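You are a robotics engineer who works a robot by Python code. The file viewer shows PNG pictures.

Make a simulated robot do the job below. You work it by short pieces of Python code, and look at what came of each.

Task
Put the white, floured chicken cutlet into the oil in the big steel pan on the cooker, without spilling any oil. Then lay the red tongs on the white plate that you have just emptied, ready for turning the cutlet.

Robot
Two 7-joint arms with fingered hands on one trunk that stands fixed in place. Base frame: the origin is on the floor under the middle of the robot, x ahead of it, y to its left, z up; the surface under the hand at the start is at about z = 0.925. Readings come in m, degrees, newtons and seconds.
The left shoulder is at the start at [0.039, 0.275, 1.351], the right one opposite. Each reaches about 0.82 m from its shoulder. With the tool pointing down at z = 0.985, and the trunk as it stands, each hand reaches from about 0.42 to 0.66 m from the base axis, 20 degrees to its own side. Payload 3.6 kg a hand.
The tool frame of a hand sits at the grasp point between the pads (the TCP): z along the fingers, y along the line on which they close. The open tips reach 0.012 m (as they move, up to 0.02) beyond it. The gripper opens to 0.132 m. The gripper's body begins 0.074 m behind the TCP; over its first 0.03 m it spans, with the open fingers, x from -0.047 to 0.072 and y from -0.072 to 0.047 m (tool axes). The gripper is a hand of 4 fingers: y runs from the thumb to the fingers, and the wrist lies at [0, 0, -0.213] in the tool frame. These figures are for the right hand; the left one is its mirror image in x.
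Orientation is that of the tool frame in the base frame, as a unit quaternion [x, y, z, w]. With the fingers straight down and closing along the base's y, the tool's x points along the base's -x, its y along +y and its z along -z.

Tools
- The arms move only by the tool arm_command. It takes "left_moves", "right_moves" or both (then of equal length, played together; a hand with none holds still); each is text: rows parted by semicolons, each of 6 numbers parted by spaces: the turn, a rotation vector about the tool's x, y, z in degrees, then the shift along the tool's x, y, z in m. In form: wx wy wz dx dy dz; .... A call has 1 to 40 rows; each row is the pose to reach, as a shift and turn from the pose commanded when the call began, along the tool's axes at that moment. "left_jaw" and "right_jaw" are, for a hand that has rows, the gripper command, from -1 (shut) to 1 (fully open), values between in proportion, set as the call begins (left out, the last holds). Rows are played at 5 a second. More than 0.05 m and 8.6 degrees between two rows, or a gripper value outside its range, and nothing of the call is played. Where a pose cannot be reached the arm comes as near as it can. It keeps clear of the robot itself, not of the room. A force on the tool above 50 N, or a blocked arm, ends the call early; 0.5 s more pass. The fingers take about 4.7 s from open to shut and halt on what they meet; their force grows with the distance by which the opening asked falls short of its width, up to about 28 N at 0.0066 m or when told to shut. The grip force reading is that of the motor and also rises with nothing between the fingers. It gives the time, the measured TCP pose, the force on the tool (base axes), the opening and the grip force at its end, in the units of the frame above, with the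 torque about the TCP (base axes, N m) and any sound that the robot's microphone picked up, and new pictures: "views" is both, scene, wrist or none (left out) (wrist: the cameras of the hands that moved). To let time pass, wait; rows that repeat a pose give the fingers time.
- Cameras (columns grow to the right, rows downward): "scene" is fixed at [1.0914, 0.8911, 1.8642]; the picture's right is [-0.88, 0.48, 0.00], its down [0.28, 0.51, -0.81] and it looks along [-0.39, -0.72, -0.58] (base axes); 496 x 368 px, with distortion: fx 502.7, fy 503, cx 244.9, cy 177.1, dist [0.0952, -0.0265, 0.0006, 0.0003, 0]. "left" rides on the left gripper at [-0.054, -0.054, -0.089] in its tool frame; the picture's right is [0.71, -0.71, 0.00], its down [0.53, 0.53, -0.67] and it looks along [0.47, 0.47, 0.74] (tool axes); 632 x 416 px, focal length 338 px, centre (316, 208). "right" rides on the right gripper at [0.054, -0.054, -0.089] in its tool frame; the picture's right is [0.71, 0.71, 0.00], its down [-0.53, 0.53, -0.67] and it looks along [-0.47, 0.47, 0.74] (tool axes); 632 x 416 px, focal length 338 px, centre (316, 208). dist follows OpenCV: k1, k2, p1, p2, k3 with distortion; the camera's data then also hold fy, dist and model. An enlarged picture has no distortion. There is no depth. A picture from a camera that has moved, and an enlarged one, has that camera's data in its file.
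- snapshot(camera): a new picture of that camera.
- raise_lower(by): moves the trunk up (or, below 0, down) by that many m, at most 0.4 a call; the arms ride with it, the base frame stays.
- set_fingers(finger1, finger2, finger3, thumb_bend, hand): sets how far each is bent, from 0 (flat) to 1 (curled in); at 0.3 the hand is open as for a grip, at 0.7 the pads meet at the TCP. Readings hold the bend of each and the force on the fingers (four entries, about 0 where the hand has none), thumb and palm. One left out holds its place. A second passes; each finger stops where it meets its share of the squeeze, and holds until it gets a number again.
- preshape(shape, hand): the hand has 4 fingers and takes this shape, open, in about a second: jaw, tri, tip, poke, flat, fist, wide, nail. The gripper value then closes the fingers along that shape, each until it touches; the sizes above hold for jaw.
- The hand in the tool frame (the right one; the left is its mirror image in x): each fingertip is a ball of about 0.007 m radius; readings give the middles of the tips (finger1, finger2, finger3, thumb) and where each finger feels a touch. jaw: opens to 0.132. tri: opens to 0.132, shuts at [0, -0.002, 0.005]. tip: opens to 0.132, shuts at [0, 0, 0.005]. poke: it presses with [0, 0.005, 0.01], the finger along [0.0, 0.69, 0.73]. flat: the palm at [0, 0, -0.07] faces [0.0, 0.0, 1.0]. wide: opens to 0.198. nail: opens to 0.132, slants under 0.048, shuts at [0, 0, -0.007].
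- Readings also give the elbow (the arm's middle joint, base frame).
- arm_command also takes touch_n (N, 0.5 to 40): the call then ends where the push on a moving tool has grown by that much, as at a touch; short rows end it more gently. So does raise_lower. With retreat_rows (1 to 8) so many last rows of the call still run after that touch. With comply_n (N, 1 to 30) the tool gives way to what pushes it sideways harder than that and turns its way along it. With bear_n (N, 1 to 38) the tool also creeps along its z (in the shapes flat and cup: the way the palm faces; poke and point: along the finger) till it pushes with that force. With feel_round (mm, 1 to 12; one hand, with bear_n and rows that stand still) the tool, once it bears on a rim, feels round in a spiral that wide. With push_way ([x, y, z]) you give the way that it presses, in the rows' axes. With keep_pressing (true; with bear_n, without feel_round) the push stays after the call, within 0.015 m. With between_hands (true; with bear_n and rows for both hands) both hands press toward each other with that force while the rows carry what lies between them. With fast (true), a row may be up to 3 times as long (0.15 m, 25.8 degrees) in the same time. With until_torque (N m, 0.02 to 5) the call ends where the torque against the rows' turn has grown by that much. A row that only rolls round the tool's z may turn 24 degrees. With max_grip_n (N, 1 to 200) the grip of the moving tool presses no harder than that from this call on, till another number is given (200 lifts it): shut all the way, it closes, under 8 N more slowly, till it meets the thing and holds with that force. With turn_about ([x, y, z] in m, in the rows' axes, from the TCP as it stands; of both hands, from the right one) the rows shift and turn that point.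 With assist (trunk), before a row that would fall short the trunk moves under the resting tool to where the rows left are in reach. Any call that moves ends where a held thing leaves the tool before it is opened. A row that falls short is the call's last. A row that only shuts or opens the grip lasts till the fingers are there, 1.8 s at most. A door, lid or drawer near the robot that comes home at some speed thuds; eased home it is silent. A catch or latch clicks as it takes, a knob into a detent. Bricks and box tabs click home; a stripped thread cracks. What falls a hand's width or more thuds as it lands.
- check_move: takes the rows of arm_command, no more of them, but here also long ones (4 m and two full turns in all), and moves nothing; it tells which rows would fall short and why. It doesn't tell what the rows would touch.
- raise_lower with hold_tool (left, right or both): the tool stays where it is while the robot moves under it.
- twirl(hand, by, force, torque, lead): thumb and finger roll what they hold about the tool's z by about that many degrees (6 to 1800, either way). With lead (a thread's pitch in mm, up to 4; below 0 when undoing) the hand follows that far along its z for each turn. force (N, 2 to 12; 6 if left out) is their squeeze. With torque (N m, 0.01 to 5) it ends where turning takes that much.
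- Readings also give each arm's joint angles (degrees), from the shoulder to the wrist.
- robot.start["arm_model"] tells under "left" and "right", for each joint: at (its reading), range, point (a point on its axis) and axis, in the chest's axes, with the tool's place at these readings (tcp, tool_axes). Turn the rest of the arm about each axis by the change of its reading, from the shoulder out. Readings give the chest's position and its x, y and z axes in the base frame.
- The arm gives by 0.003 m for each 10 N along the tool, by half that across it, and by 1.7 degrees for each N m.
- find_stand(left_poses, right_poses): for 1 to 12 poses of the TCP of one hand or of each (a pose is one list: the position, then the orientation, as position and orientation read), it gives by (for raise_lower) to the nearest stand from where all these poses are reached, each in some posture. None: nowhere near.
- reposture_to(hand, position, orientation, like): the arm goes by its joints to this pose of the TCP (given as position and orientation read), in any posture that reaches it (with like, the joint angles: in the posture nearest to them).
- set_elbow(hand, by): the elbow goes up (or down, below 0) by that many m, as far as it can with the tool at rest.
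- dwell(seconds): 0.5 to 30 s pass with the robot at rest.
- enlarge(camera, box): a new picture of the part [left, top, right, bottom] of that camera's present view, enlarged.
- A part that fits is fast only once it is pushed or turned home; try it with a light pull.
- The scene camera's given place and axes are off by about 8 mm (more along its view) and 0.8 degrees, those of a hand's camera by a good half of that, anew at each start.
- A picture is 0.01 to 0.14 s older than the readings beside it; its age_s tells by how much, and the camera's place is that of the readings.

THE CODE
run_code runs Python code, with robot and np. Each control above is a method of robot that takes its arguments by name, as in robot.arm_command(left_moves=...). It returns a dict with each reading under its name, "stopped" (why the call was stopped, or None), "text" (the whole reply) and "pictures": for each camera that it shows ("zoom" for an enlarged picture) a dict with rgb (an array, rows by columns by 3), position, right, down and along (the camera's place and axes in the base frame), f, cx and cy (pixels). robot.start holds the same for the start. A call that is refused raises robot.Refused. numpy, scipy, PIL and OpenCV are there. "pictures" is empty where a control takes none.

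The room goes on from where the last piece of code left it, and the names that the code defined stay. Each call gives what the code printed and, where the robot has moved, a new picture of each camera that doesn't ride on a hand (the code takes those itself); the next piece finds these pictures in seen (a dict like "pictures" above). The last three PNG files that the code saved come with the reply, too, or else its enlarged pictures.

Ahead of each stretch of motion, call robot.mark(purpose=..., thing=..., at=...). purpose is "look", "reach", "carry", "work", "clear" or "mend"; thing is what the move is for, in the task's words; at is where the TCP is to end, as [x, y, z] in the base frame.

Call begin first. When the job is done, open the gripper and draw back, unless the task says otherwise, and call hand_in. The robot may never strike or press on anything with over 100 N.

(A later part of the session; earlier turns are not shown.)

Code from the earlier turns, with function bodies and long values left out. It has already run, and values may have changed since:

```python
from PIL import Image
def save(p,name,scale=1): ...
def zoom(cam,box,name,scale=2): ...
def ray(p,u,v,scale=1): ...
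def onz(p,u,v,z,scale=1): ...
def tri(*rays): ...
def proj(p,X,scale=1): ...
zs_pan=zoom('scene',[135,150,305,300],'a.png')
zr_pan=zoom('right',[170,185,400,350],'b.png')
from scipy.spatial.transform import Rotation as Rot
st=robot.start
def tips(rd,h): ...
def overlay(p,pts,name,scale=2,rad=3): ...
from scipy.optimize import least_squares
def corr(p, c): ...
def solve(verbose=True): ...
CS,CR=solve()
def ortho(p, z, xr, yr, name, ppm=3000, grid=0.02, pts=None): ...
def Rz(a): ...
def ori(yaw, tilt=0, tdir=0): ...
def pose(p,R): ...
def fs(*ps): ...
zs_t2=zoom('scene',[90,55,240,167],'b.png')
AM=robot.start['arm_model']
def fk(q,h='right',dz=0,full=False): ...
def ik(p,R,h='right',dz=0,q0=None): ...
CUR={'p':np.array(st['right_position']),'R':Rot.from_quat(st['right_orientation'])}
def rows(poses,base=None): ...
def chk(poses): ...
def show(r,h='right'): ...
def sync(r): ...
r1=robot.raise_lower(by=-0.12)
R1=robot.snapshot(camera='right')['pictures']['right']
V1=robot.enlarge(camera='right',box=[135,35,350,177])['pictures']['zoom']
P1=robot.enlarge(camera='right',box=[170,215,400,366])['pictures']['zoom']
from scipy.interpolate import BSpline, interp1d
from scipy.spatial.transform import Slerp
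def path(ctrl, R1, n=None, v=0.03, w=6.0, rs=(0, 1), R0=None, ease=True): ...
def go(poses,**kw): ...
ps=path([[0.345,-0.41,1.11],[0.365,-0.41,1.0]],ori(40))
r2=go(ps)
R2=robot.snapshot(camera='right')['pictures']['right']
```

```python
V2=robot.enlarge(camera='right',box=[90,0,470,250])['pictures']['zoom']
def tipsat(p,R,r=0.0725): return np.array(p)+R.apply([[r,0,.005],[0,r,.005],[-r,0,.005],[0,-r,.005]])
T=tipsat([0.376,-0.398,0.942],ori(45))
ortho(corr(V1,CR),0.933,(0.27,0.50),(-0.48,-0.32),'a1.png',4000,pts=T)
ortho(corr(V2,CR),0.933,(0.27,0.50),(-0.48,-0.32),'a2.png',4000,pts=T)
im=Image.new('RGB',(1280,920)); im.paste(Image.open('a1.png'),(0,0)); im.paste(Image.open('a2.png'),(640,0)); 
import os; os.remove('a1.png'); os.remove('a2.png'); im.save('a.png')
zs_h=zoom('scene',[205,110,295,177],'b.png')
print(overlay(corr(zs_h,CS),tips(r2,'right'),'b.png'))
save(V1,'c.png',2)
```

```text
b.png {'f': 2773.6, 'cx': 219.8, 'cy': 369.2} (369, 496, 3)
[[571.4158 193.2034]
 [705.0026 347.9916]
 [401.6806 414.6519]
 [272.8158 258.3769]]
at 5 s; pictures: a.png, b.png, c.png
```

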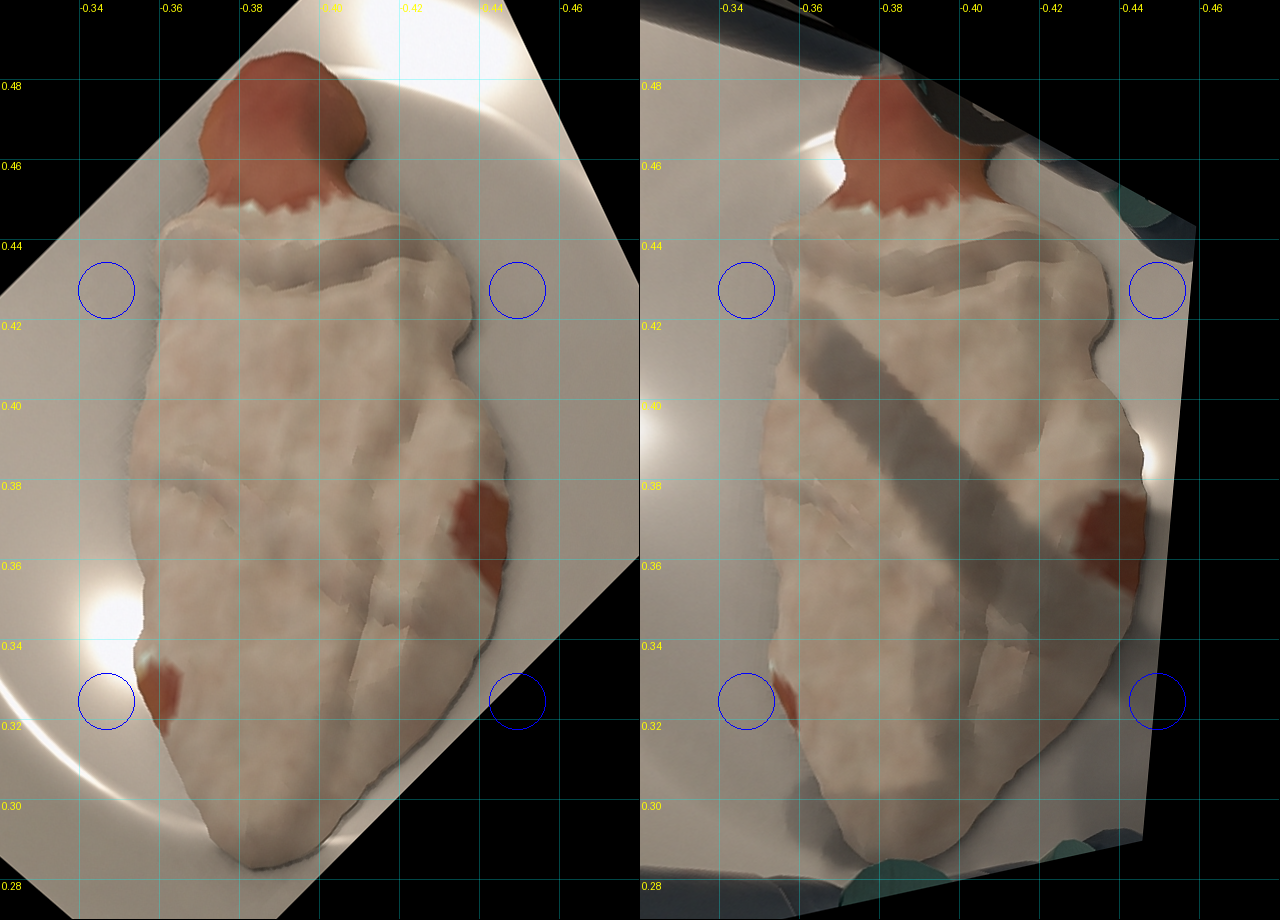

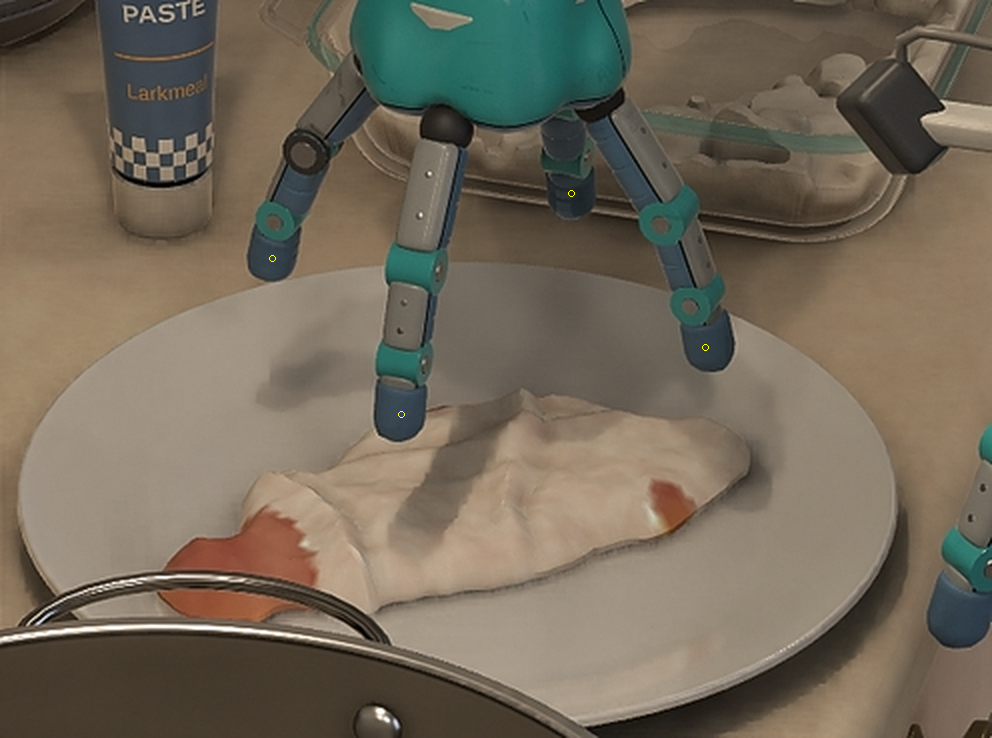

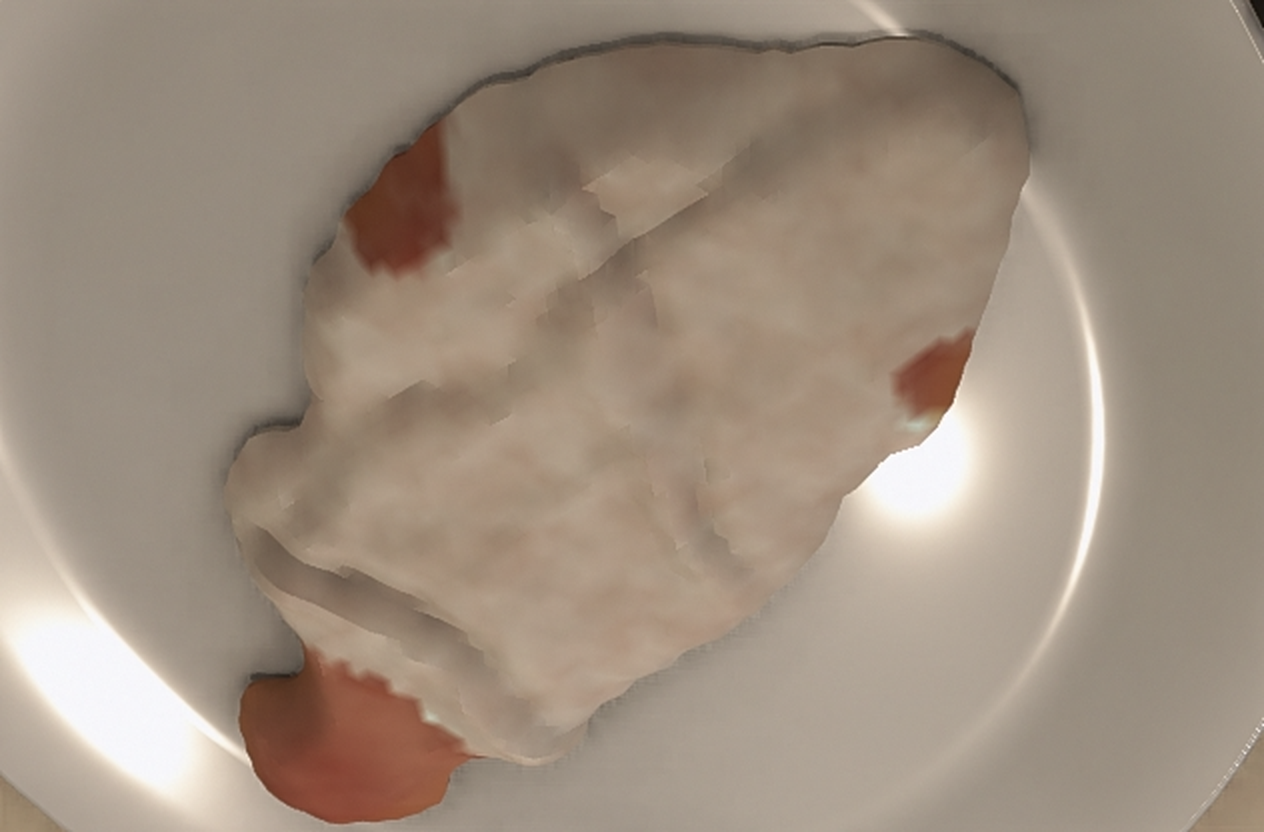

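```python
Rg=ori(43)
ps=path([[0.3765,-0.397,0.985],[0.3765,-0.397,0.956]],Rg,n=5,rs=(0,0.7))
r3=go(ps)
ps=[([0.3765,-0.397,z],Rg) for z in np.arange(0.953,0.9335,-0.002)]
r4=go(ps,touch_n=2.5)
R4=robot.snapshot(camera='right')['pictures']['right']; save(R4,'a.png',2)
zs_h=zoom('scene',[205,120,295,187],'b.png')
print(tips(r4,'right'))
```

```text
stopped None t 6.6
  position [0.3752, -0.3975, 0.9558]
  orientation [-0.367, 0.93, 0.0, -0.002]
  ft_force [0.3, 0.1, 0.6]
  torque [-0.02, 0.01, 0.01]
  grip_width 0.1318
  grip_force 0.0
  bend [0.3, 0.3, 0.3, 0.3]
  finger forces [0.1, 0.0, 0.1, 0.0, 0.0, 0.1]
  fingertips [[0.0721, -0.0003, 0.0045], [-0.0011, 0.0716, 0.0052], [-0.072, -0.0002, 0.0055], [-0.0012, -0.0732, 0.0053]]
  joint angles [-53.9, 144.5, 27.8, 111.1, -61.2, 42.8, 78.1]
  elbow [0.1862, -0.4797, 1.3763]
  chest [0.004, -0.0009, 1.2033] left [0.3494, -0.0536, 1.108]
stopped stopped in row 9 (right hand): the force on the tool changed by as much as was asked; the commanded pose now lies on the row's line, as far along as the tool got t 8.9
  position [0.3764, -0.3951, 0.9416]
  orientation [-0.366, 0.931, -0.001, 0.0]
  ft_force [1.0, -0.7, 2.2]
  torque [0.0, -0.02, 0.0]
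  grip_width 0.1319
  grip_force 0.0
  bend [0.3, 0.3, 0.3, 0.3]
  finger forces [0.3, 0.3, 0.7, 0.0, 0.3, 0.0]
  fingertips [[0.0733, 0.0003, 0.0055], [0.0001, 0.0737, 0.0047], [-0.0737, -0.0005, 0.0051], [-0.0012, -0.0732, 0.0053]]
  joint angles [-56.5, 146.1, 27.8, 110.4, -61.6, 40.1, 78.6]
  elbow [0.1952, -0.4757, 1.3691]
  chest [0.004, -0.0008, 1.2033] left [0.3493, -0.0535, 1.108]
b.png {'f': 2770.2, 'cx': 219.8, 'cy': 314.0} (369, 496, 3)
[[ 0.3225 -0.4448  0.9362]
 [ 0.3261 -0.3412  0.9368]
 [ 0.4307 -0.3453  0.9364]
 [ 0.4271 -0.4479  0.9364]]
at 9 s; pictures: scene, a.png, b.png
```

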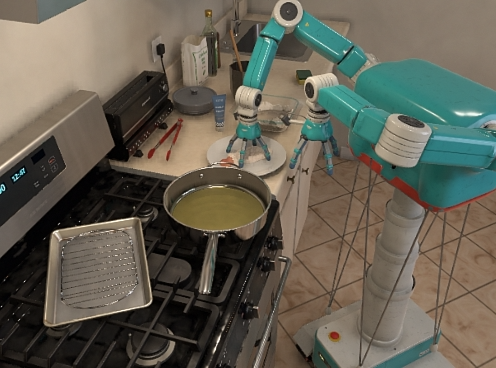

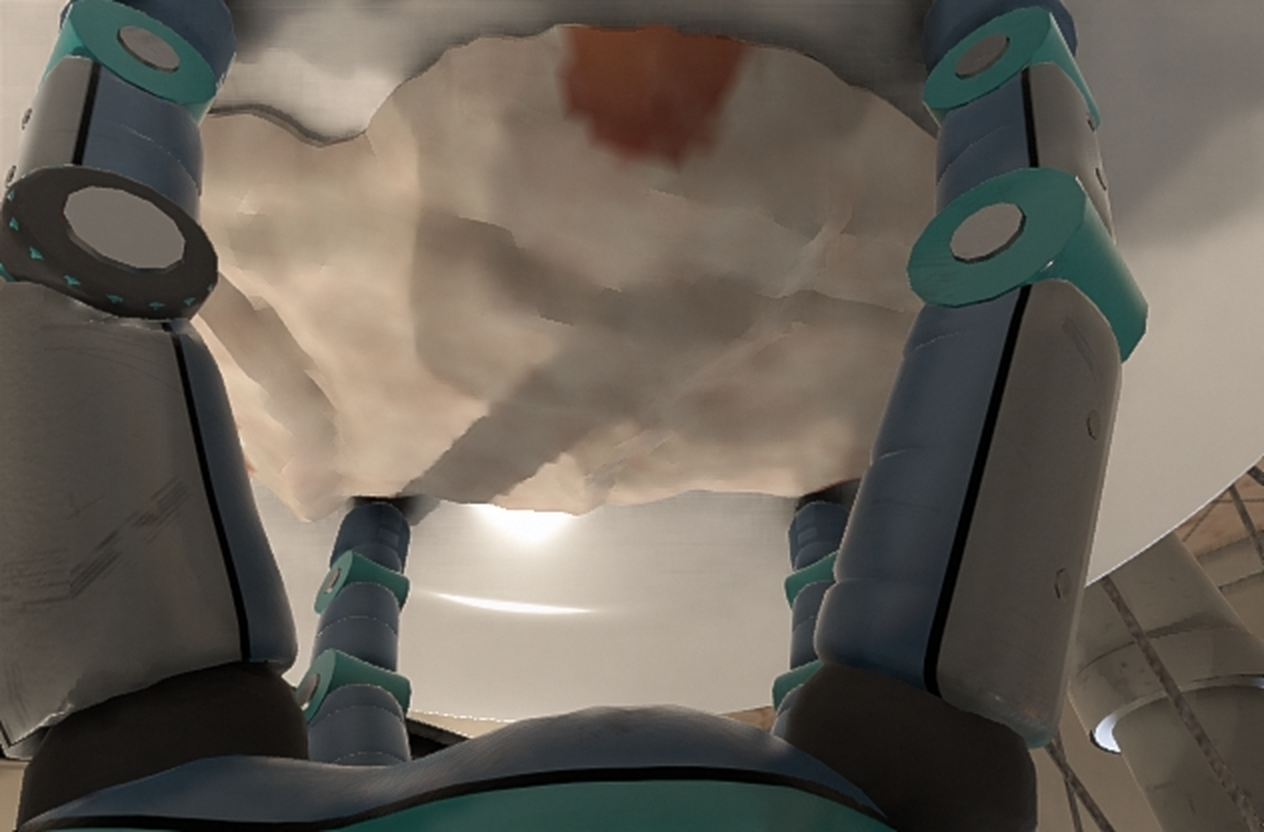

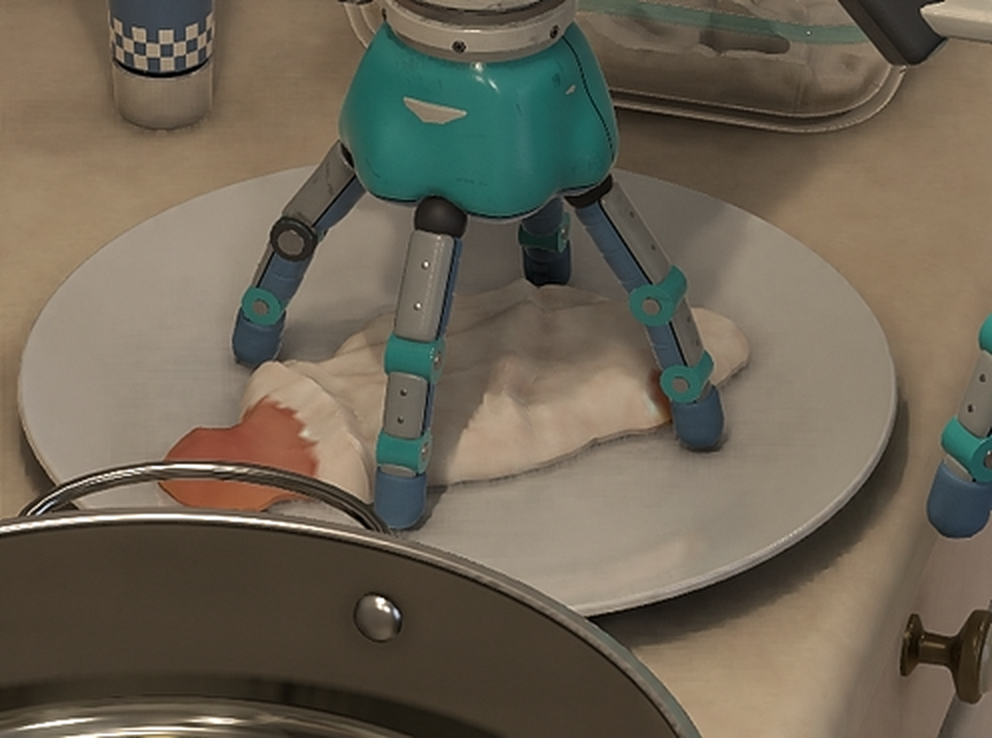

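```python
hold=lambda n:[(CUR['p'].copy(),CUR['R'])]*n
r5=go(hold(3),right_jaw=-1,max_grip_n=12,bear_n=2)
print(r5['text'])
R5=robot.snapshot(camera='right')['pictures']['right']; save(R5,'a.png',2)
zs_h=zoom('scene',[205,120,295,187],'b.png')
print(tips(r5,'right'))
```

```text
stopped None t 12.6
  position [0.3757, -0.3969, 0.9438]
  orientation [-0.366, 0.931, 0.0, 0.001]
  ft_force [0.7, -0.4, 0.1]
  torque [0.01, -0.07, 0.01]
  grip_width 0.0608
  grip_force 12.0
  bend [0.54, 0.59, 0.51, 0.5]
  finger forces [0.0, 0.0, 0.0, 0.1, 0.1, 0.0]
  fingertips [[0.0331, -0.0004, 0.0042], [0.0005, 0.0269, 0.0023], [-0.038, -0.001, 0.005], [0.0004, -0.0383, 0.0041]]
  joint angles [-56.1, 145.9, 27.6, 110.6, -61.6, 40.1, 78.5]
  elbow [0.1961, -0.478, 1.3691]
  chest [0.0042, -0.001, 1.2033] left [0.3495, -0.0537, 1.1079]
t: 12.6
left_position: [0.3495, -0.0537, 1.1079]
left_orientation: [0.0, 1.0, 0.001, 0.0]
left_ft_force: [0.2, 0.5, 0.3]
left_mean force: [0.17, 0.06, 0.1]
left_torque: [0.0, -0.01, -0.03]
left_grip_width: 0.1321
left_grip_force: 0.0
left_shape: jaw
left_bend: [0.3, 0.3, 0.3, 0.3]
left_finger forces: [0.1, 0.1, 0.0, 0.0, 0.1, 0.0]
left_fingertips: [[-0.0732, -0.0001, 0.0048], [-0.0002, 0.0733, 0.0053], [0.0726, -0.0002, 0.0058], [0.0001, -0.0731, 0.0053]]
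left_joint angles: [106.6, 20.2, -72.5, 91.9, -74.1, 89.9, 4.0]
left_elbow: [0.3428, 0.2343, 1.3172]
right_position: [0.3757, -0.3969, 0.9438]
right_orientation: [-0.366, 0.931, 0.0, 0.001]
right_ft_force: [0.7, -0.4, 0.1]
right_mean force: [0.59, 0.24, 2.82]
right_torque: [0.01, -0.07, 0.01]
right_grip_width: 0.0608
right_grip_force: 12.0
right_shape: jaw
right_bend: [0.54, 0.59, 0.51, 0.5]
right_finger forces: [0.0, 0.0, 0.0, 0.1, 0.1, 0.0]
right_fingertips: [[0.0331, -0.0004, 0.0042], [0.0005, 0.0269, 0.0023], [-0.038, -0.001, 0.005], [0.0004, -0.0383, 0.0041]]
right_joint angles: [-56.1, 145.9, 27.6, 110.6, -61.6, 40.1, 78.5]
right_elbow: [0.1961, -0.478, 1.3691]
right joints allow a turn about the tool's z of: [90.0, -250.0]
trunk travel left (down, up): [-0.481, 0.195]
chest position: [0.0042, -0.001, 1.2033]
chest axes: [[0.9999, 0.0, -0.0145], [0.0, 1.0, 0.0002], [0.0145, -0.0002, 0.9999]]
b.png {'f': 2770.2, 'cx': 219.8, 'cy': 314.0} (369, 496, 3)
[[ 0.3517 -0.4197  0.9395]
 [ 0.357  -0.3775  0.9415]
 [ 0.4042 -0.3718  0.9389]
 [ 0.4015 -0.4252  0.9397]]
at 13 s; pictures: scene, a.png, b.png
```

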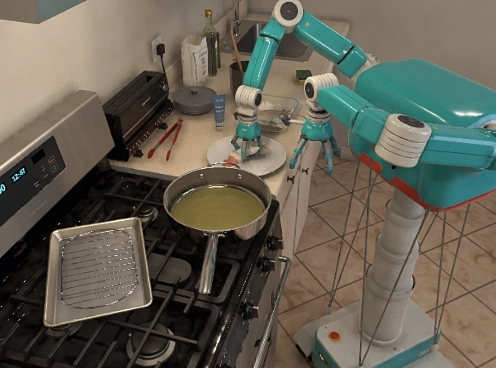

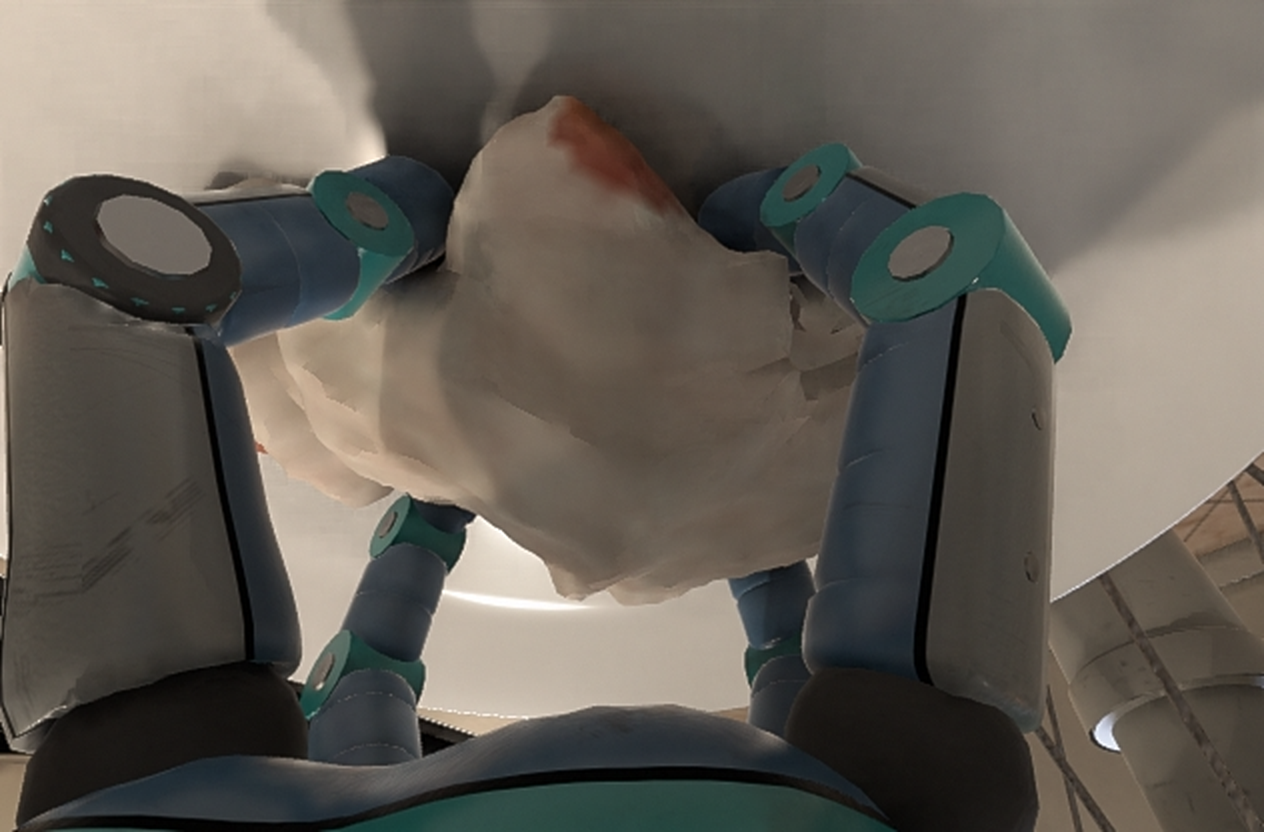

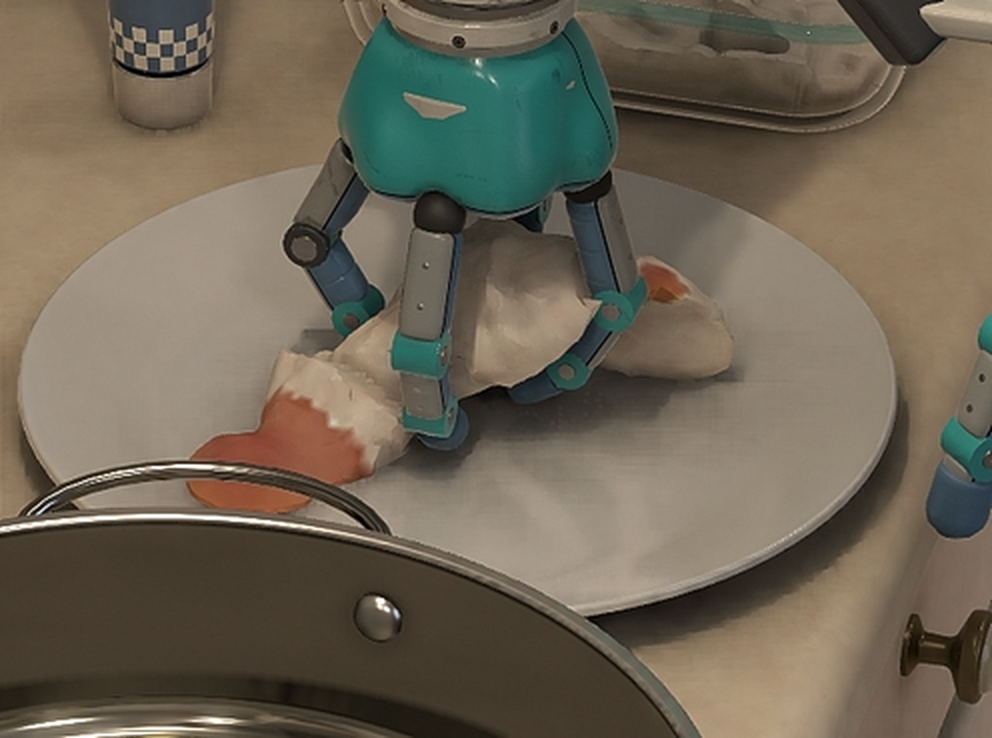

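```python
robot.mark(purpose='carry',thing='floured chicken cutlet',at=[0.608,-0.138,0.968])
ps=path([[0.376,-0.397,1.04],[0.39,-0.385,1.10]],CUR['R'],n=12)
r6=go(ps)
R6=robot.snapshot(camera='right')['pictures']['right']; save(R6,'a.png',2)
zs_h=zoom('scene',[190,75,325,176],'b.png')
```

```text
stopped None t 16.2
  position [0.3906, -0.3837, 1.0995]
  orientation [-0.366, 0.931, 0.0, -0.001]
  ft_force [0.2, -0.1, -1.1]
  torque [-0.02, 0.01, 0.0]
  grip_width 0.0296
  grip_force 12.0
  bend [0.7, 0.73, 0.69, 0.6]
  finger forces [0.0, 0.0, 0.0, 0.0, 0.0, 0.1]
  fingertips [[0.0093, 0.0003, 0.0013], [0.0008, 0.0066, -0.0018], [-0.0123, 0.0003, 0.0013], [0.0002, -0.022, 0.0042]]
  joint angles [-37.0, 137.7, 35.3, 106.4, -53.2, 69.0, 75.2]
  elbow [0.1348, -0.4899, 1.4024]
  chest [0.0042, -0.0008, 1.203] left [0.3495, -0.0535, 1.108]
b.png {'f': 1842.3, 'cx': 202.0, 'cy': 372.6} (369, 496, 3)
at 16 s; pictures: scene, a.png, b.png
```

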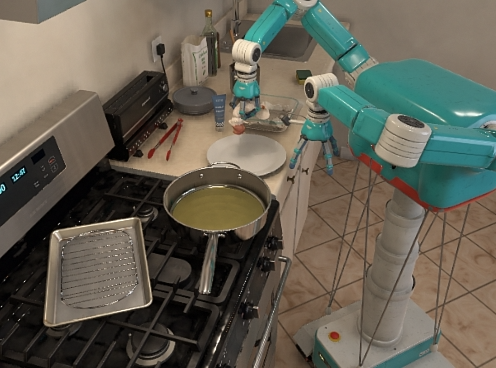

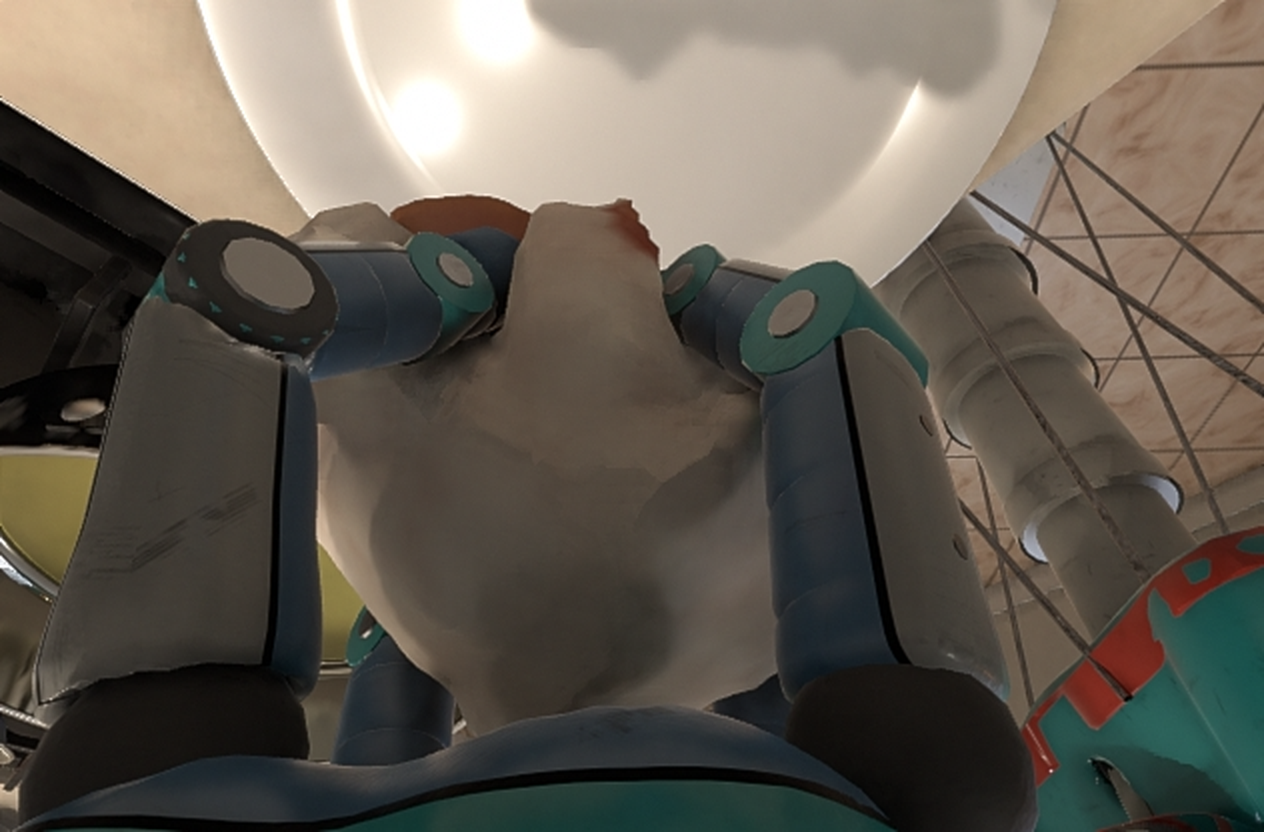

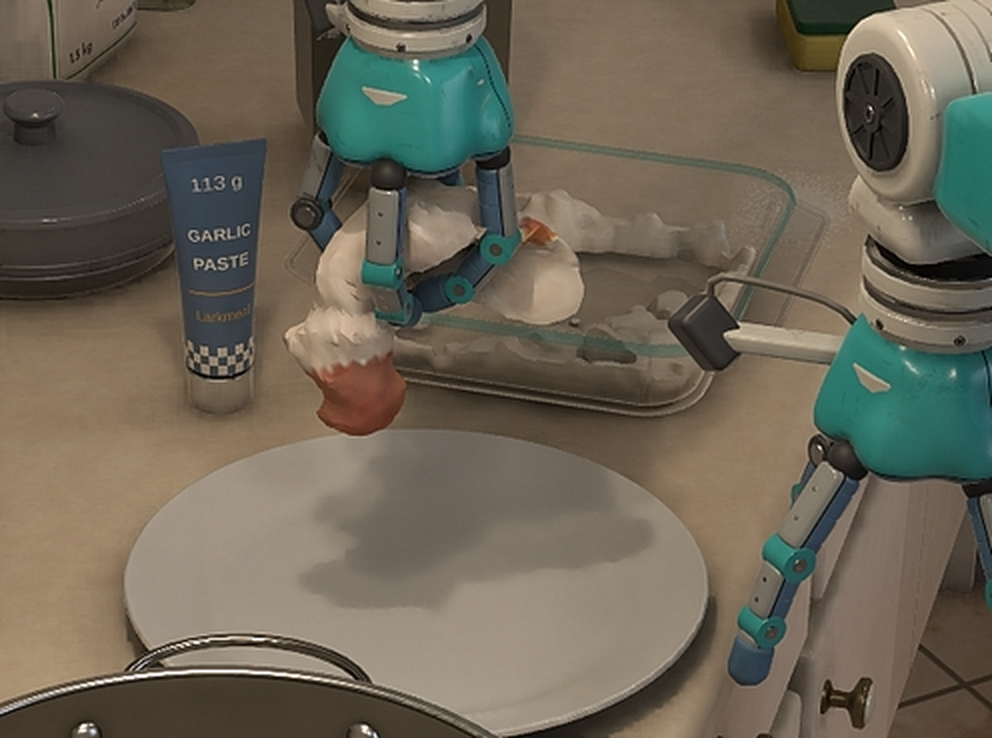

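```python
zc=corr(zs_h,CS); rc=corr(R6,CR)
print('red end',tri(ray(zc,362,430,2),ray(rc,470,215,2)))
print('shoulder',tri(ray(zc,287,338,2),ray(rc,350,207,2)))
def ony(p,u,v,y,s): 
    o,d=ray(p,u,v,s); return o+d*(y-o[1])/d[1]
print(ony(zc,360,434,-0.378,2),ony(zc,550,322,-0.375,2))
# left camera housing lies in vertical plane through left TCP along (.707,-.707)
def onplane(p,u,v,P0,n,s):
    o,d=ray(p,u,v,s); return o+d*((np.array(P0)-o)@n)/(d@n)
LP=np.array(r6['left_position'])
for uv in [(668,320),(715,370),(705,293),(722,277)]:
    X=onplane(zc,*uv,LP,np.array([.707,.707,0]),2)-LP; print('cam',np.hypot(X[0],X[1]),X[2])
print('helper handle',tri(ray(corr(zs_pan,CS),515,62,2),ray(corr(zr_pan,CR),400,112,2)))
p1=corr(P1,CR)
for uv in [(600,690),(170,520),(985,525),(300,628),(850,635)]:
    print([round(np.linalg.norm(onz(p1,*uv,z,2)[:2]-[0.6145,-0.138]),4) for z in (0.94,0.948,0.956)])
print(chk([([0.55,-0.22,1.12],ori(43,5,14)),([0.635,-0.135,1.06],ori(43,10,14)),([0.635,-0.135,1.0],ori(43,10,14)),([0.605,-0.138,0.968],ori(43))]))
```

```text
red end (array([ 0.4197, -0.3831,  1.0373]), [np.float64(0.0018568294581965809), np.float64(0.0018568294581965726)])
shoulder (array([ 0.4371, -0.4071,  1.0763]), [np.float64(0.005274929671175733), np.float64(0.005274929671175742)])
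[ 0.4213 -0.378   1.0383] [ 0.3253 -0.375   1.0728]
cam 0.10334006557705917 0.10804002589745076
cam 0.08437131805072128 0.08995034477977693
cam 0.0899019483542695 0.12148148069720044
cam 0.08388098917099152 0.12905873050774241
helper handle (array([ 0.5217, -0.2899,  1.0104]), [np.float64(0.002062817396499642), np.float64(0.0020628173964995565)])
[np.float64(0.1419), np.float64(0.1257), np.float64(0.1094)]
[np.float64(0.1348), np.float64(0.1281), np.float64(0.1228)]
[np.float64(0.1334), np.float64(0.1293), np.float64(0.1265)]
[np.float64(0.1402), np.float64(0.1272), np.float64(0.1149)]
[np.float64(0.135), np.float64(0.1234), np.float64(0.1126)]
right hand would fall short: row 1, 2, 3, 4 (row 1: joint 1, 2 at its end (1 is at the shoulder); short by 0.126 m and 3.0 degrees; another posture of the arm reaches the last pose; with assist the robot looks for a place from which the rows are in reach)
right fingertips at the last pose, as now bent (base frame): [[0.597, -0.144, 0.965], [0.601, -0.132, 0.968], [0.613, -0.129, 0.965], [0.62, -0.153, 0.962]]
at 16 s; pictures: scene
```

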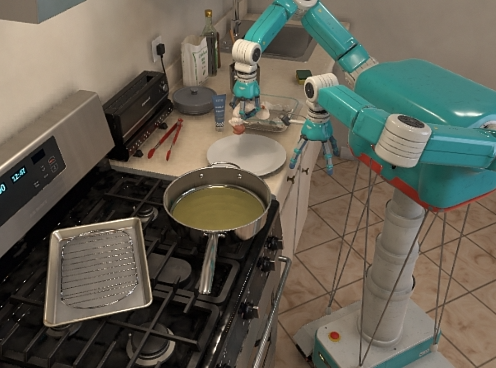

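```python
def short(t): return t.split('right fingertips')[0].strip()
tail=[([0.63,-0.135,1.0],ori(43,8,14)),([0.605,-0.138,0.968],ori(43))]
for name,ctrl,R in [('A',[[0.45,-0.32,1.125],[0.62,-0.145,1.125],[0.63,-0.135,1.04]],ori(43,8,14)),
  ('B',[[0.45,-0.32,1.11],[0.60,-0.145,1.11],[0.61,-0.138,1.04]],ori(43)),
  ('C',[[0.50,-0.36,1.115],[0.60,-0.18,1.115],[0.61,-0.138,1.04]],ori(43)),
  ('D',[[0.55,-0.38,1.115],[0.61,-0.18,1.115],[0.63,-0.138,1.04]],ori(43,8,14))]:
    ps=path(ctrl,R,n=26,rs=(0.4,1)); print(name,short(chk(ps+tail)))
print(short(chk([([0.378,-0.398,1.07],ori(45)),([0.61,-0.14,1.07],ori(45)),([0.61,-0.14,0.96],ori(45))])))
CH0=np.array(r6['chest position']); CA=np.array(r6['chest axes']).T
print(fk(r6['right_joint angles'],full=True))
# self-motion family at the current pose
q=np.array(r6['right_joint angles'],float); p0,R0_=fk(q)
lo,hi=np.array(AM['right']['range']).T
for j2 in range(135,20,-10):
    f=lambda x:np.concatenate([(fk(x)[0]-p0)*1000,np.degrees((fk(x)[1]*R0_.inv()).as_rotvec())*5,[(x[1]-j2)*0.5],(x-q)*0.002])
    s=least_squares(f,q); q=s.x; print(j2,q.round(),fk(q,full=True)[3],round(s.cost,2))
```

```text
A right hand would fall short: row 9, 10, 11, 12, 13, 14, 15, 16, 17, 18, 19, 20, 21, 22, 23, 24, 25, 26, 27, 28 (row 9: joint 1, 2 at its end (1 is at the shoulder); short by 0.015 m and 0.0 degrees; another posture of the arm reaches the last pose; with assist the robot looks for a place from which the rows are in reach)
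B right hand would fall short: row 9, 10, 11, 12, 13, 14, 15, 16, 17, 18, 19, 20, 21, 22, 23, 24, 25, 26, 27, 28 (row 9: joint 1, 2 at its end (1 is at the shoulder); short by 0.009 m and 0.0 degrees; another posture of the arm reaches the last pose; with assist the robot looks for a place from which the rows are in reach)
C right hand would fall short: row 9, 10, 11, 12, 13, 14, 15, 16, 17, 18, 19, 20, 21, 22, 23, 24, 25, 26, 27, 28 (row 9: joint 1, 2 at its end (1 is at the shoulder); short by 0.017 m and 0.0 degrees; another posture of the arm reaches the last pose; with assist the robot looks for a place from which the rows are in reach)
D right hand would fall short: row 8, 9, 10, 11, 12, 13, 14, 15, 16, 17, 18, 19, 20, 21, 22, 23, 24, 25, 26, 27, 28 (row 8: joint 1, 2 at its end (1 is at the shoulder); short by 0.005 m and 0.0 degrees; another posture of the arm reaches the last pose; with assist the robot looks for a place from which the rows are in reach)
right hand would fall short: row 2, 3 (row 2: joint 1, 2 at its end (1 is at the shoulder); short by 0.241 m and 0.0 degrees; another posture of the arm reaches the last pose; with assist the robot looks for a place from which the rows are in reach)
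[[ 0.0234 -0.2153  1.2042]
 [ 0.0114 -0.2821  1.2083]
 [ 0.0408 -0.3479  1.268 ]
 [ 0.1372 -0.4941  1.4018]
 [ 0.2295 -0.471   1.3847]
 [ 0.3903 -0.3847  1.3139]
 [ 0.3902 -0.3848  1.2589]
 [ 0.3896 -0.3851  1.101 ]]
135 [-42. 135.  43. 106. -57.  72.  77.] [ 0.1378 -0.5051  1.3883] 0.0
125 [-81. 129.  90. 105. -71.  86.  85.] [ 0.145  -0.5386  1.3232] 1.76
115 [-81. 129.  90. 105. -71.  86.  85.] [ 0.1444 -0.5389  1.3231] 23.37
105 [-81. 128.  90. 105. -71.  86.  85.] [ 0.1438 -0.5393  1.3231] 69.67
95 [-81. 128.  90. 105. -71.  86.  85.] [ 0.1432 -0.5396  1.3231] 140.66
85 [-81. 128.  90. 106. -71.  86.  85.] [ 0.1426 -0.5399  1.3231] 236.31
75 [-81. 128.  90. 106. -71.  86.  85.] [ 0.142  -0.5403  1.3231] 356.65
65 [-81. 128.  90. 106. -71.  86.  85.] [ 0.1413 -0.5406  1.3231] 501.67
55 [-81. 128.  90. 106. -71.  86.  84.] [ 0.1407 -0.5409  1.3231] 671.36
45 [-81. 128.  90. 106. -71.  86.  84.] [ 0.1401 -0.5412  1.3231] 865.73
35 [-81. 128.  90. 106. -71.  86.  84.] [ 0.1394 -0.5416  1.3231] 1084.77
25 [-81. 127.  90. 106. -71.  86.  84.] [ 0.1388 -0.5419  1.3231] 1328.5
at 16 s; pictures: scene
```

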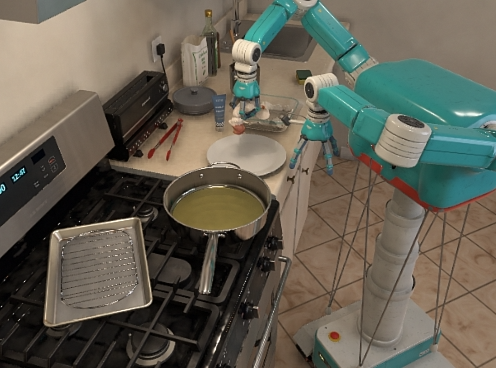

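```python
qc=np.array(r6['right_joint angles'],float)
zt2=corr(zs_t2,CS)
gb=onz(zt2,855,490,0.925,2); print('garlic base',gb)
n=np.array([0.45,0.89,0]); print('garlic top',onplane(zt2,803,266,gb,n,2),onplane(zt2,896,257,gb,n,2))
def family(p,R,j3s,qg):
    out=[]
    for j3 in j3s:
        f=lambda x:np.concatenate([(fk(x)[0]-p)*1000,np.degrees((fk(x)[1]*R.inv()).as_rotvec())*5,[(x[2]-j3)*0.5],(x-qg)*0.002])
        s=least_squares(f,np.array(qg,float))
        if s.cost<0.5: out.append(s.x)
    return out
def sim(qa,qb,n=11):
    o=[]
    for u in np.linspace(0,1,n):
        p,R=fk(qa+(qb-qa)*u); o.append(list(p)+[np.degrees(np.arccos(-R.apply([0,0,1])[2]))])
    return np.array(o)
for p,R in [([0.39,-0.385,1.12],ori(43)),([0.45,-0.32,1.12],ori(43)),([0.5,-0.26,1.12],ori(43)),([0.55,-0.2,1.12],ori(43)),([0.61,-0.14,1.11],ori(43)),([0.45,-0.32,1.12],ori(43,15,14)),([0.55,-0.2,1.12],ori(43,12,14)),([0.62,-0.14,1.11],ori(43,12,14))]:
    print(p)
    for qq in family(np.array(p),R,(10,0,-10,-20,-35,-50),[60,35,-20,70,-120,105,90]):
        s=sim(qc,qq); ok=np.all((qq>lo)&(qq<hi))
        print('  ',qq.round(),ok,'miny',s[s[:,1].argmin()].round(3),'z',s[:,2].min().round(3),s[:,2].max().round(3),'tilt',s[:,3].max().round())
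```

```text
garlic base [ 0.3773 -0.6191  0.925 ]
garlic top [ 0.4    -0.6306  1.0663] [ 0.3542 -0.6074  1.0714]
[0.39, -0.385, 1.12]
   [  48.   39.   10.  111. -115.  155.   86.] False miny [ 0.326 -0.525  1.126  4.375] z 1.097 1.148 tilt 5.0
   [ 46.  53.  -0. 111. -99. 140.  93.] False miny [ 0.329 -0.503  1.127  3.846] z 1.101 1.144 tilt 5.0
   [ 48.  65. -10. 111. -90. 128.  95.] False miny [ 0.335 -0.491  1.129  4.177] z 1.101 1.142 tilt 5.0
   [ 51.  74. -20. 112. -84. 117.  94.] False miny [ 0.341 -0.485  1.131  4.511] z 1.101 1.142 tilt 5.0
   [ 60.  83. -35. 112. -79. 107.  93.] True miny [ 0.347 -0.482  1.132  5.246] z 1.101 1.141 tilt 6.0
   [ 70.  88. -50. 113. -75. 100.  91.] True miny [ 0.351 -0.483  1.138  5.539] z 1.101 1.142 tilt 7.0
[0.45, -0.32, 1.12]
   [  57.   21.   10.  101. -151.  157.   65.] False miny [ 0.361 -0.579  1.111 12.613] z 1.072 1.155 tilt 14.0
   [  56.   32.   -0.  100. -125.  149.   84.] False miny [ 0.355 -0.543  1.109  7.584] z 1.077 1.148 tilt 8.0
   [  57.   43.  -10.  101. -109.  138.   93.] False miny [ 0.351 -0.524  1.13   7.004] z 1.083 1.145 tilt 8.0
   [ 60.  52. -20. 101. -99. 129.  97.] False miny [ 0.354 -0.512  1.13   7.301] z 1.089 1.143 tilt 10.0
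   [ 66.  63. -35. 101. -89. 116.  98.] False miny [ 0.36  -0.503  1.131  8.234] z 1.094 1.141 tilt 11.0
   [ 75.  69. -50. 102. -82. 106.  97.] True miny [ 0.365 -0.498  1.13   9.413] z 1.096 1.14 tilt 12.0
[0.5, -0.26, 1.12]
   [  64.   11.   10.   88. -169.  150.   58.] False miny [ 0.391 -0.611  1.102 17.794] z 1.052 1.166 tilt 19.0
   [  64.   20.   -0.   88. -145.  146.   74.] False miny [ 0.372 -0.581  1.128 13.919] z 1.054 1.157 tilt 14.0
   [  64.   29.  -10.   88. -127.  139.   86.] False miny [ 0.37  -0.559  1.124 11.557] z 1.06 1.152 tilt 12.0
   [  66.   37.  -20.   88. -114.  132.   92.] False miny [ 0.372 -0.543  1.124 11.202] z 1.066 1.149 tilt 13.0
   [ 72.  47. -35.  88. -99. 120.  97.] False miny [ 0.376 -0.528  1.124 12.062] z 1.074 1.146 tilt 15.0
   [ 79.  54. -50.  88. -89. 109.  97.] True miny [ 0.381 -0.519  1.123 13.498] z 1.078 1.144 tilt 17.0
[0.55, -0.2, 1.12]
   [  73.    6.   10.   70. -174.  139.   59.] False miny [ 0.4   -0.639  1.145 24.861] z 1.037 1.183 tilt 25.0
   [  72.   12.   -0.   70. -157.  137.   70.] False miny [ 0.398 -0.617  1.134 20.734] z 1.038 1.173 tilt 21.0
   [  73.   19.  -10.   70. -141.  133.   78.] False miny [ 0.396 -0.598  1.127 18.181] z 1.041 1.166 tilt 18.0
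   [  74.   25.  -20.   70. -127.  128.   85.] False miny [ 0.396 -0.582  1.123 17.063] z 1.046 1.161 tilt 18.0
   [  78.   33.  -35.   70. -111.  120.   91.] False miny [ 0.398 -0.563  1.118 17.166] z 1.051 1.155 tilt 20.0
   [ 84.  40. -50.  70. -97. 111.  93.] True miny [ 0.401 -0.548  1.115 18.419] z 1.055 1.151 tilt 22.0
[0.61, -0.14, 1.11]
   [  88.    4.   10.   34. -173.  117.   63.] False miny [ 0.431 -0.694  1.178 36.286] z 1.029 1.223 tilt 36.0
   [  88.    7.   -0.   34. -162.  116.   66.] False miny [ 0.433 -0.678  1.162 33.305] z 1.026 1.212 tilt 33.0
   [  88.   10.  -10.   34. -150.  115.   69.] False miny [ 0.434 -0.663  1.148 30.883] z 1.023 1.201 tilt 31.0
   [  89.   13.  -20.   34. -139.  113.   72.] True miny [ 0.435 -0.649  1.135 29.067] z 1.02 1.191 tilt 29.0
   [  91.   17.  -35.   34. -123.  110.   76.] True miny [ 0.435 -0.628  1.117 27.507] z 1.015 1.179 tilt 29.0
   [  94.   20.  -50.   34. -107.  105.   78.] True miny [ 0.435 -0.61   1.102 27.268] z 1.01 1.168 tilt 31.0
[0.45, -0.32, 1.12]
   [  51.   26.   10.  113. -140.  147.   74.] False miny [ 0.36  -0.541  1.11  13.849] z 1.082 1.144 tilt 15.0
   [  50.   39.   -0.  113. -119.  135.   89.] False miny [ 0.352 -0.514  1.126  9.389] z 1.086 1.139 tilt 15.0
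   [  51.   52.  -10.  113. -107.  123.   96.] False miny [ 0.356 -0.499  1.127  8.752] z 1.093 1.137 tilt 15.0
   [ 54.  62. -20. 114. -99. 112.  99.] True miny [ 0.361 -0.49   1.129  9.1  ] z 1.098 1.136 tilt 15.0
   [ 62.  73. -35. 114. -91.  99. 100.] True miny [ 0.368 -0.484  1.131 10.102] z 1.101 1.137 tilt 15.0
   [ 72.  79. -50. 115. -86.  90. 100.] True miny [ 0.372 -0.483  1.132 11.222] z 1.101 1.138 tilt 15.0
[0.55, -0.2, 1.12]
   [  66.    4.   10.   85. -175.  136.   59.] False miny [ 0.4   -0.616  1.133 25.035] z 1.041 1.168 tilt 25.0
   [  66.   12.   -0.   84. -157.  133.   72.] False miny [ 0.396 -0.593  1.123 20.348] z 1.042 1.159 tilt 20.0
   [  66.   21.  -10.   85. -141.  129.   82.] False miny [ 0.393 -0.574  1.118 17.508] z 1.046 1.153 tilt 18.0
   [  68.   29.  -20.   85. -127.  122.   89.] False miny [ 0.394 -0.558  1.117 16.293] z 1.052 1.15 tilt 18.0
   [  74.   39.  -35.   85. -111.  111.   96.] True miny [ 0.397 -0.541  1.116 16.334] z 1.061 1.146 tilt 19.0
   [  81.   47.  -50.   85. -100.  101.   99.] True miny [ 0.402 -0.529  1.116 17.483] z 1.066 1.144 tilt 21.0
[0.62, -0.14, 1.11]
   [  78.    2.   10.   56. -176.  117.   63.] False miny [ 0.431 -0.662  1.158 33.987] z 1.029 1.198 tilt 34.0
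   [  78.    7.   -0.   56. -163.  116.   68.] False miny [ 0.43  -0.645  1.144 30.453] z 1.027 1.188 tilt 30.0
   [  78.   12.  -10.   56. -151.  114.   74.] True miny [ 0.43  -0.63   1.133 27.759] z 1.027 1.179 tilt 28.0
   [  79.   17.  -20.   56. -139.  111.   79.] True miny [ 0.429 -0.615  1.125 25.921] z 1.028 1.172 tilt 27.0
   [  82.   23.  -35.   56. -123.  105.   85.] True miny [ 0.43  -0.596  1.115 24.617] z 1.029 1.163 tilt 26.0
   [  87.   29.  -50.   56. -109.   98.   88.] True miny [ 0.432 -0.58   1.107 24.707] z 1.029 1.157 tilt 28.0
at 16 s; pictures: none, as the robot has not moved
```

```python
pT=np.array([0.44,-0.33,1.125]);RT=ori(43,8,14)
qq=family(pT,RT,(-42,),[65,72,-42,108,-88,100,99])[0]; print(qq.round()); print(sim(qc,qq).round(3))
robot.mark(purpose='carry',thing='floured chicken cutlet',at=[0.608,-0.138,0.968])
try:
    r7=robot.reposture_to(hand='right',position=pT.tolist(),orientation=RT.as_quat().tolist(),like=qq.tolist()); show(r7); sync(r7)
    ps=path([[0.54,-0.22,1.125],[0.63,-0.14,1.115],[0.635,-0.138,1.04]],ori(43,10,14),n=16); print(short(chk(ps+tail)))
    zs_h=zoom('scene',[170,75,305,176],'b.png')
except robot.Refused as e: print(e)
```

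```text
[ 68.  75. -42. 110. -85. 101.  98.]
[[ 0.39  -0.385  1.101  0.205]
 [ 0.383 -0.427  1.126  3.454]
 [ 0.374 -0.458  1.139  5.885]
 [ 0.367 -0.479  1.141  7.625]
 [ 0.364 -0.487  1.135  9.064]
 [ 0.369 -0.483  1.125 10.327]
 [ 0.379 -0.467  1.115 11.233]
 [ 0.394 -0.441  1.108 11.439]
 [ 0.411 -0.408  1.107 10.652]
 [ 0.427 -0.37   1.113  8.99 ]
 [ 0.44  -0.33   1.125  8.   ]]
it found no way there; nothing moved
at 16 s; pictures: scene
```

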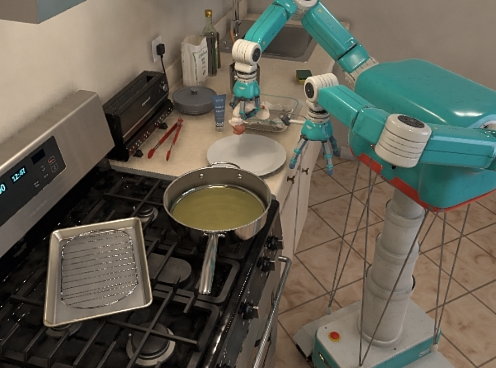

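```python
def chk2(ps): 
    t=short(chk(ps)); return t[:60]+' ... '+t[t.find('('):][:140] if 'short' in t else t
for yy,xx,zz in [(-0.47,0.36,1.13),(-0.49,0.365,1.13),(-0.5,0.40,1.13),(-0.52,0.44,1.13),(-0.45,0.32,1.13),(-0.47,0.40,1.18),(-0.44,0.37,1.2),(-0.55,0.48,1.13)]:
    ps=path([[xx-0.02,yy-0.012,zz],[xx+0.03,yy-0.012,zz],[0.5,-0.27,1.125],[0.63,-0.14,1.115],[0.635,-0.138,1.04]],ori(43,10,14),n=36,ease=False)
    print(xx,yy,zz,chk2(ps+tail))
print(fk(qq,full=True))
```

```text
0.36 -0.47 1.13 right hand would fall short: row 20, 21, 22, 23, 24, 25, 26, ... (row 20: joint 1, 2 at its end (1 is at the shoulder); short by 0.015 m and 0.0 degrees; another posture of the arm reaches the last pose; w
0.365 -0.49 1.13 right hand would fall short: row 21, 22, 23, 24, 25, 26, 27, ... (row 21: joint 1, 2 at its end (1 is at the shoulder); short by 0.019 m and 0.0 degrees; another posture of the arm reaches the last pose; w
0.4 -0.5 1.13 right hand would fall short: row 20, 21, 22, 23, 24, 25, 26, ... (row 20: joint 1, 2 at its end (1 is at the shoulder); short by 0.007 m and 0.0 degrees; another posture of the arm reaches the last pose; w
0.44 -0.52 1.13 right hand would fall short: row 21, 22, 23, 24, 25, 26, 27, ... (row 21: joint 1, 2 at its end (1 is at the shoulder); short by 0.02 m and 0.0 degrees; another posture of the arm reaches the last pose; wi
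0.32 -0.45 1.13 right hand would fall short: row 20, 21, 22, 23, 24, 25, 26, ... (row 20: joint 1, 2 at its end (1 is at the shoulder); short by 0.006 m and 0.0 degrees; another posture of the arm reaches the last pose; w
0.4 -0.47 1.18 right hand would fall short: row 20, 21, 22, 23, 24, 25, 26, ... (row 20: joint 1, 2 at its end (1 is at the shoulder); short by 0.018 m and 0.0 degrees; another posture of the arm reaches the last pose; w
0.37 -0.44 1.2 right hand would fall short: row 20, 21, 22, 23, 24, 25, 26, ... (row 20: joint 1, 2 at its end (1 is at the shoulder); short by 0.018 m and 0.0 degrees; another posture of the arm reaches the last pose; w
0.48 -0.55 1.13 right hand would fall short: row 21, 22, 23, 24, 25, 26, 27, ... (row 21: joint 1, 2 at its end (1 is at the shoulder); short by 0.011 m and 0.0 degrees; another posture of the arm reaches the last pose; w
[[ 0.0234 -0.2153  1.2042]
 [ 0.0423 -0.2795  1.2161]
 [ 0.0891 -0.3605  1.2211]
 [ 0.2216 -0.5351  1.2431]
 [ 0.2971 -0.4845  1.2761]
 [ 0.4113 -0.3371  1.3358]
 [ 0.4187 -0.3353  1.2814]
 [ 0.44   -0.33    1.125 ]]
at 16 s; pictures: scene
```

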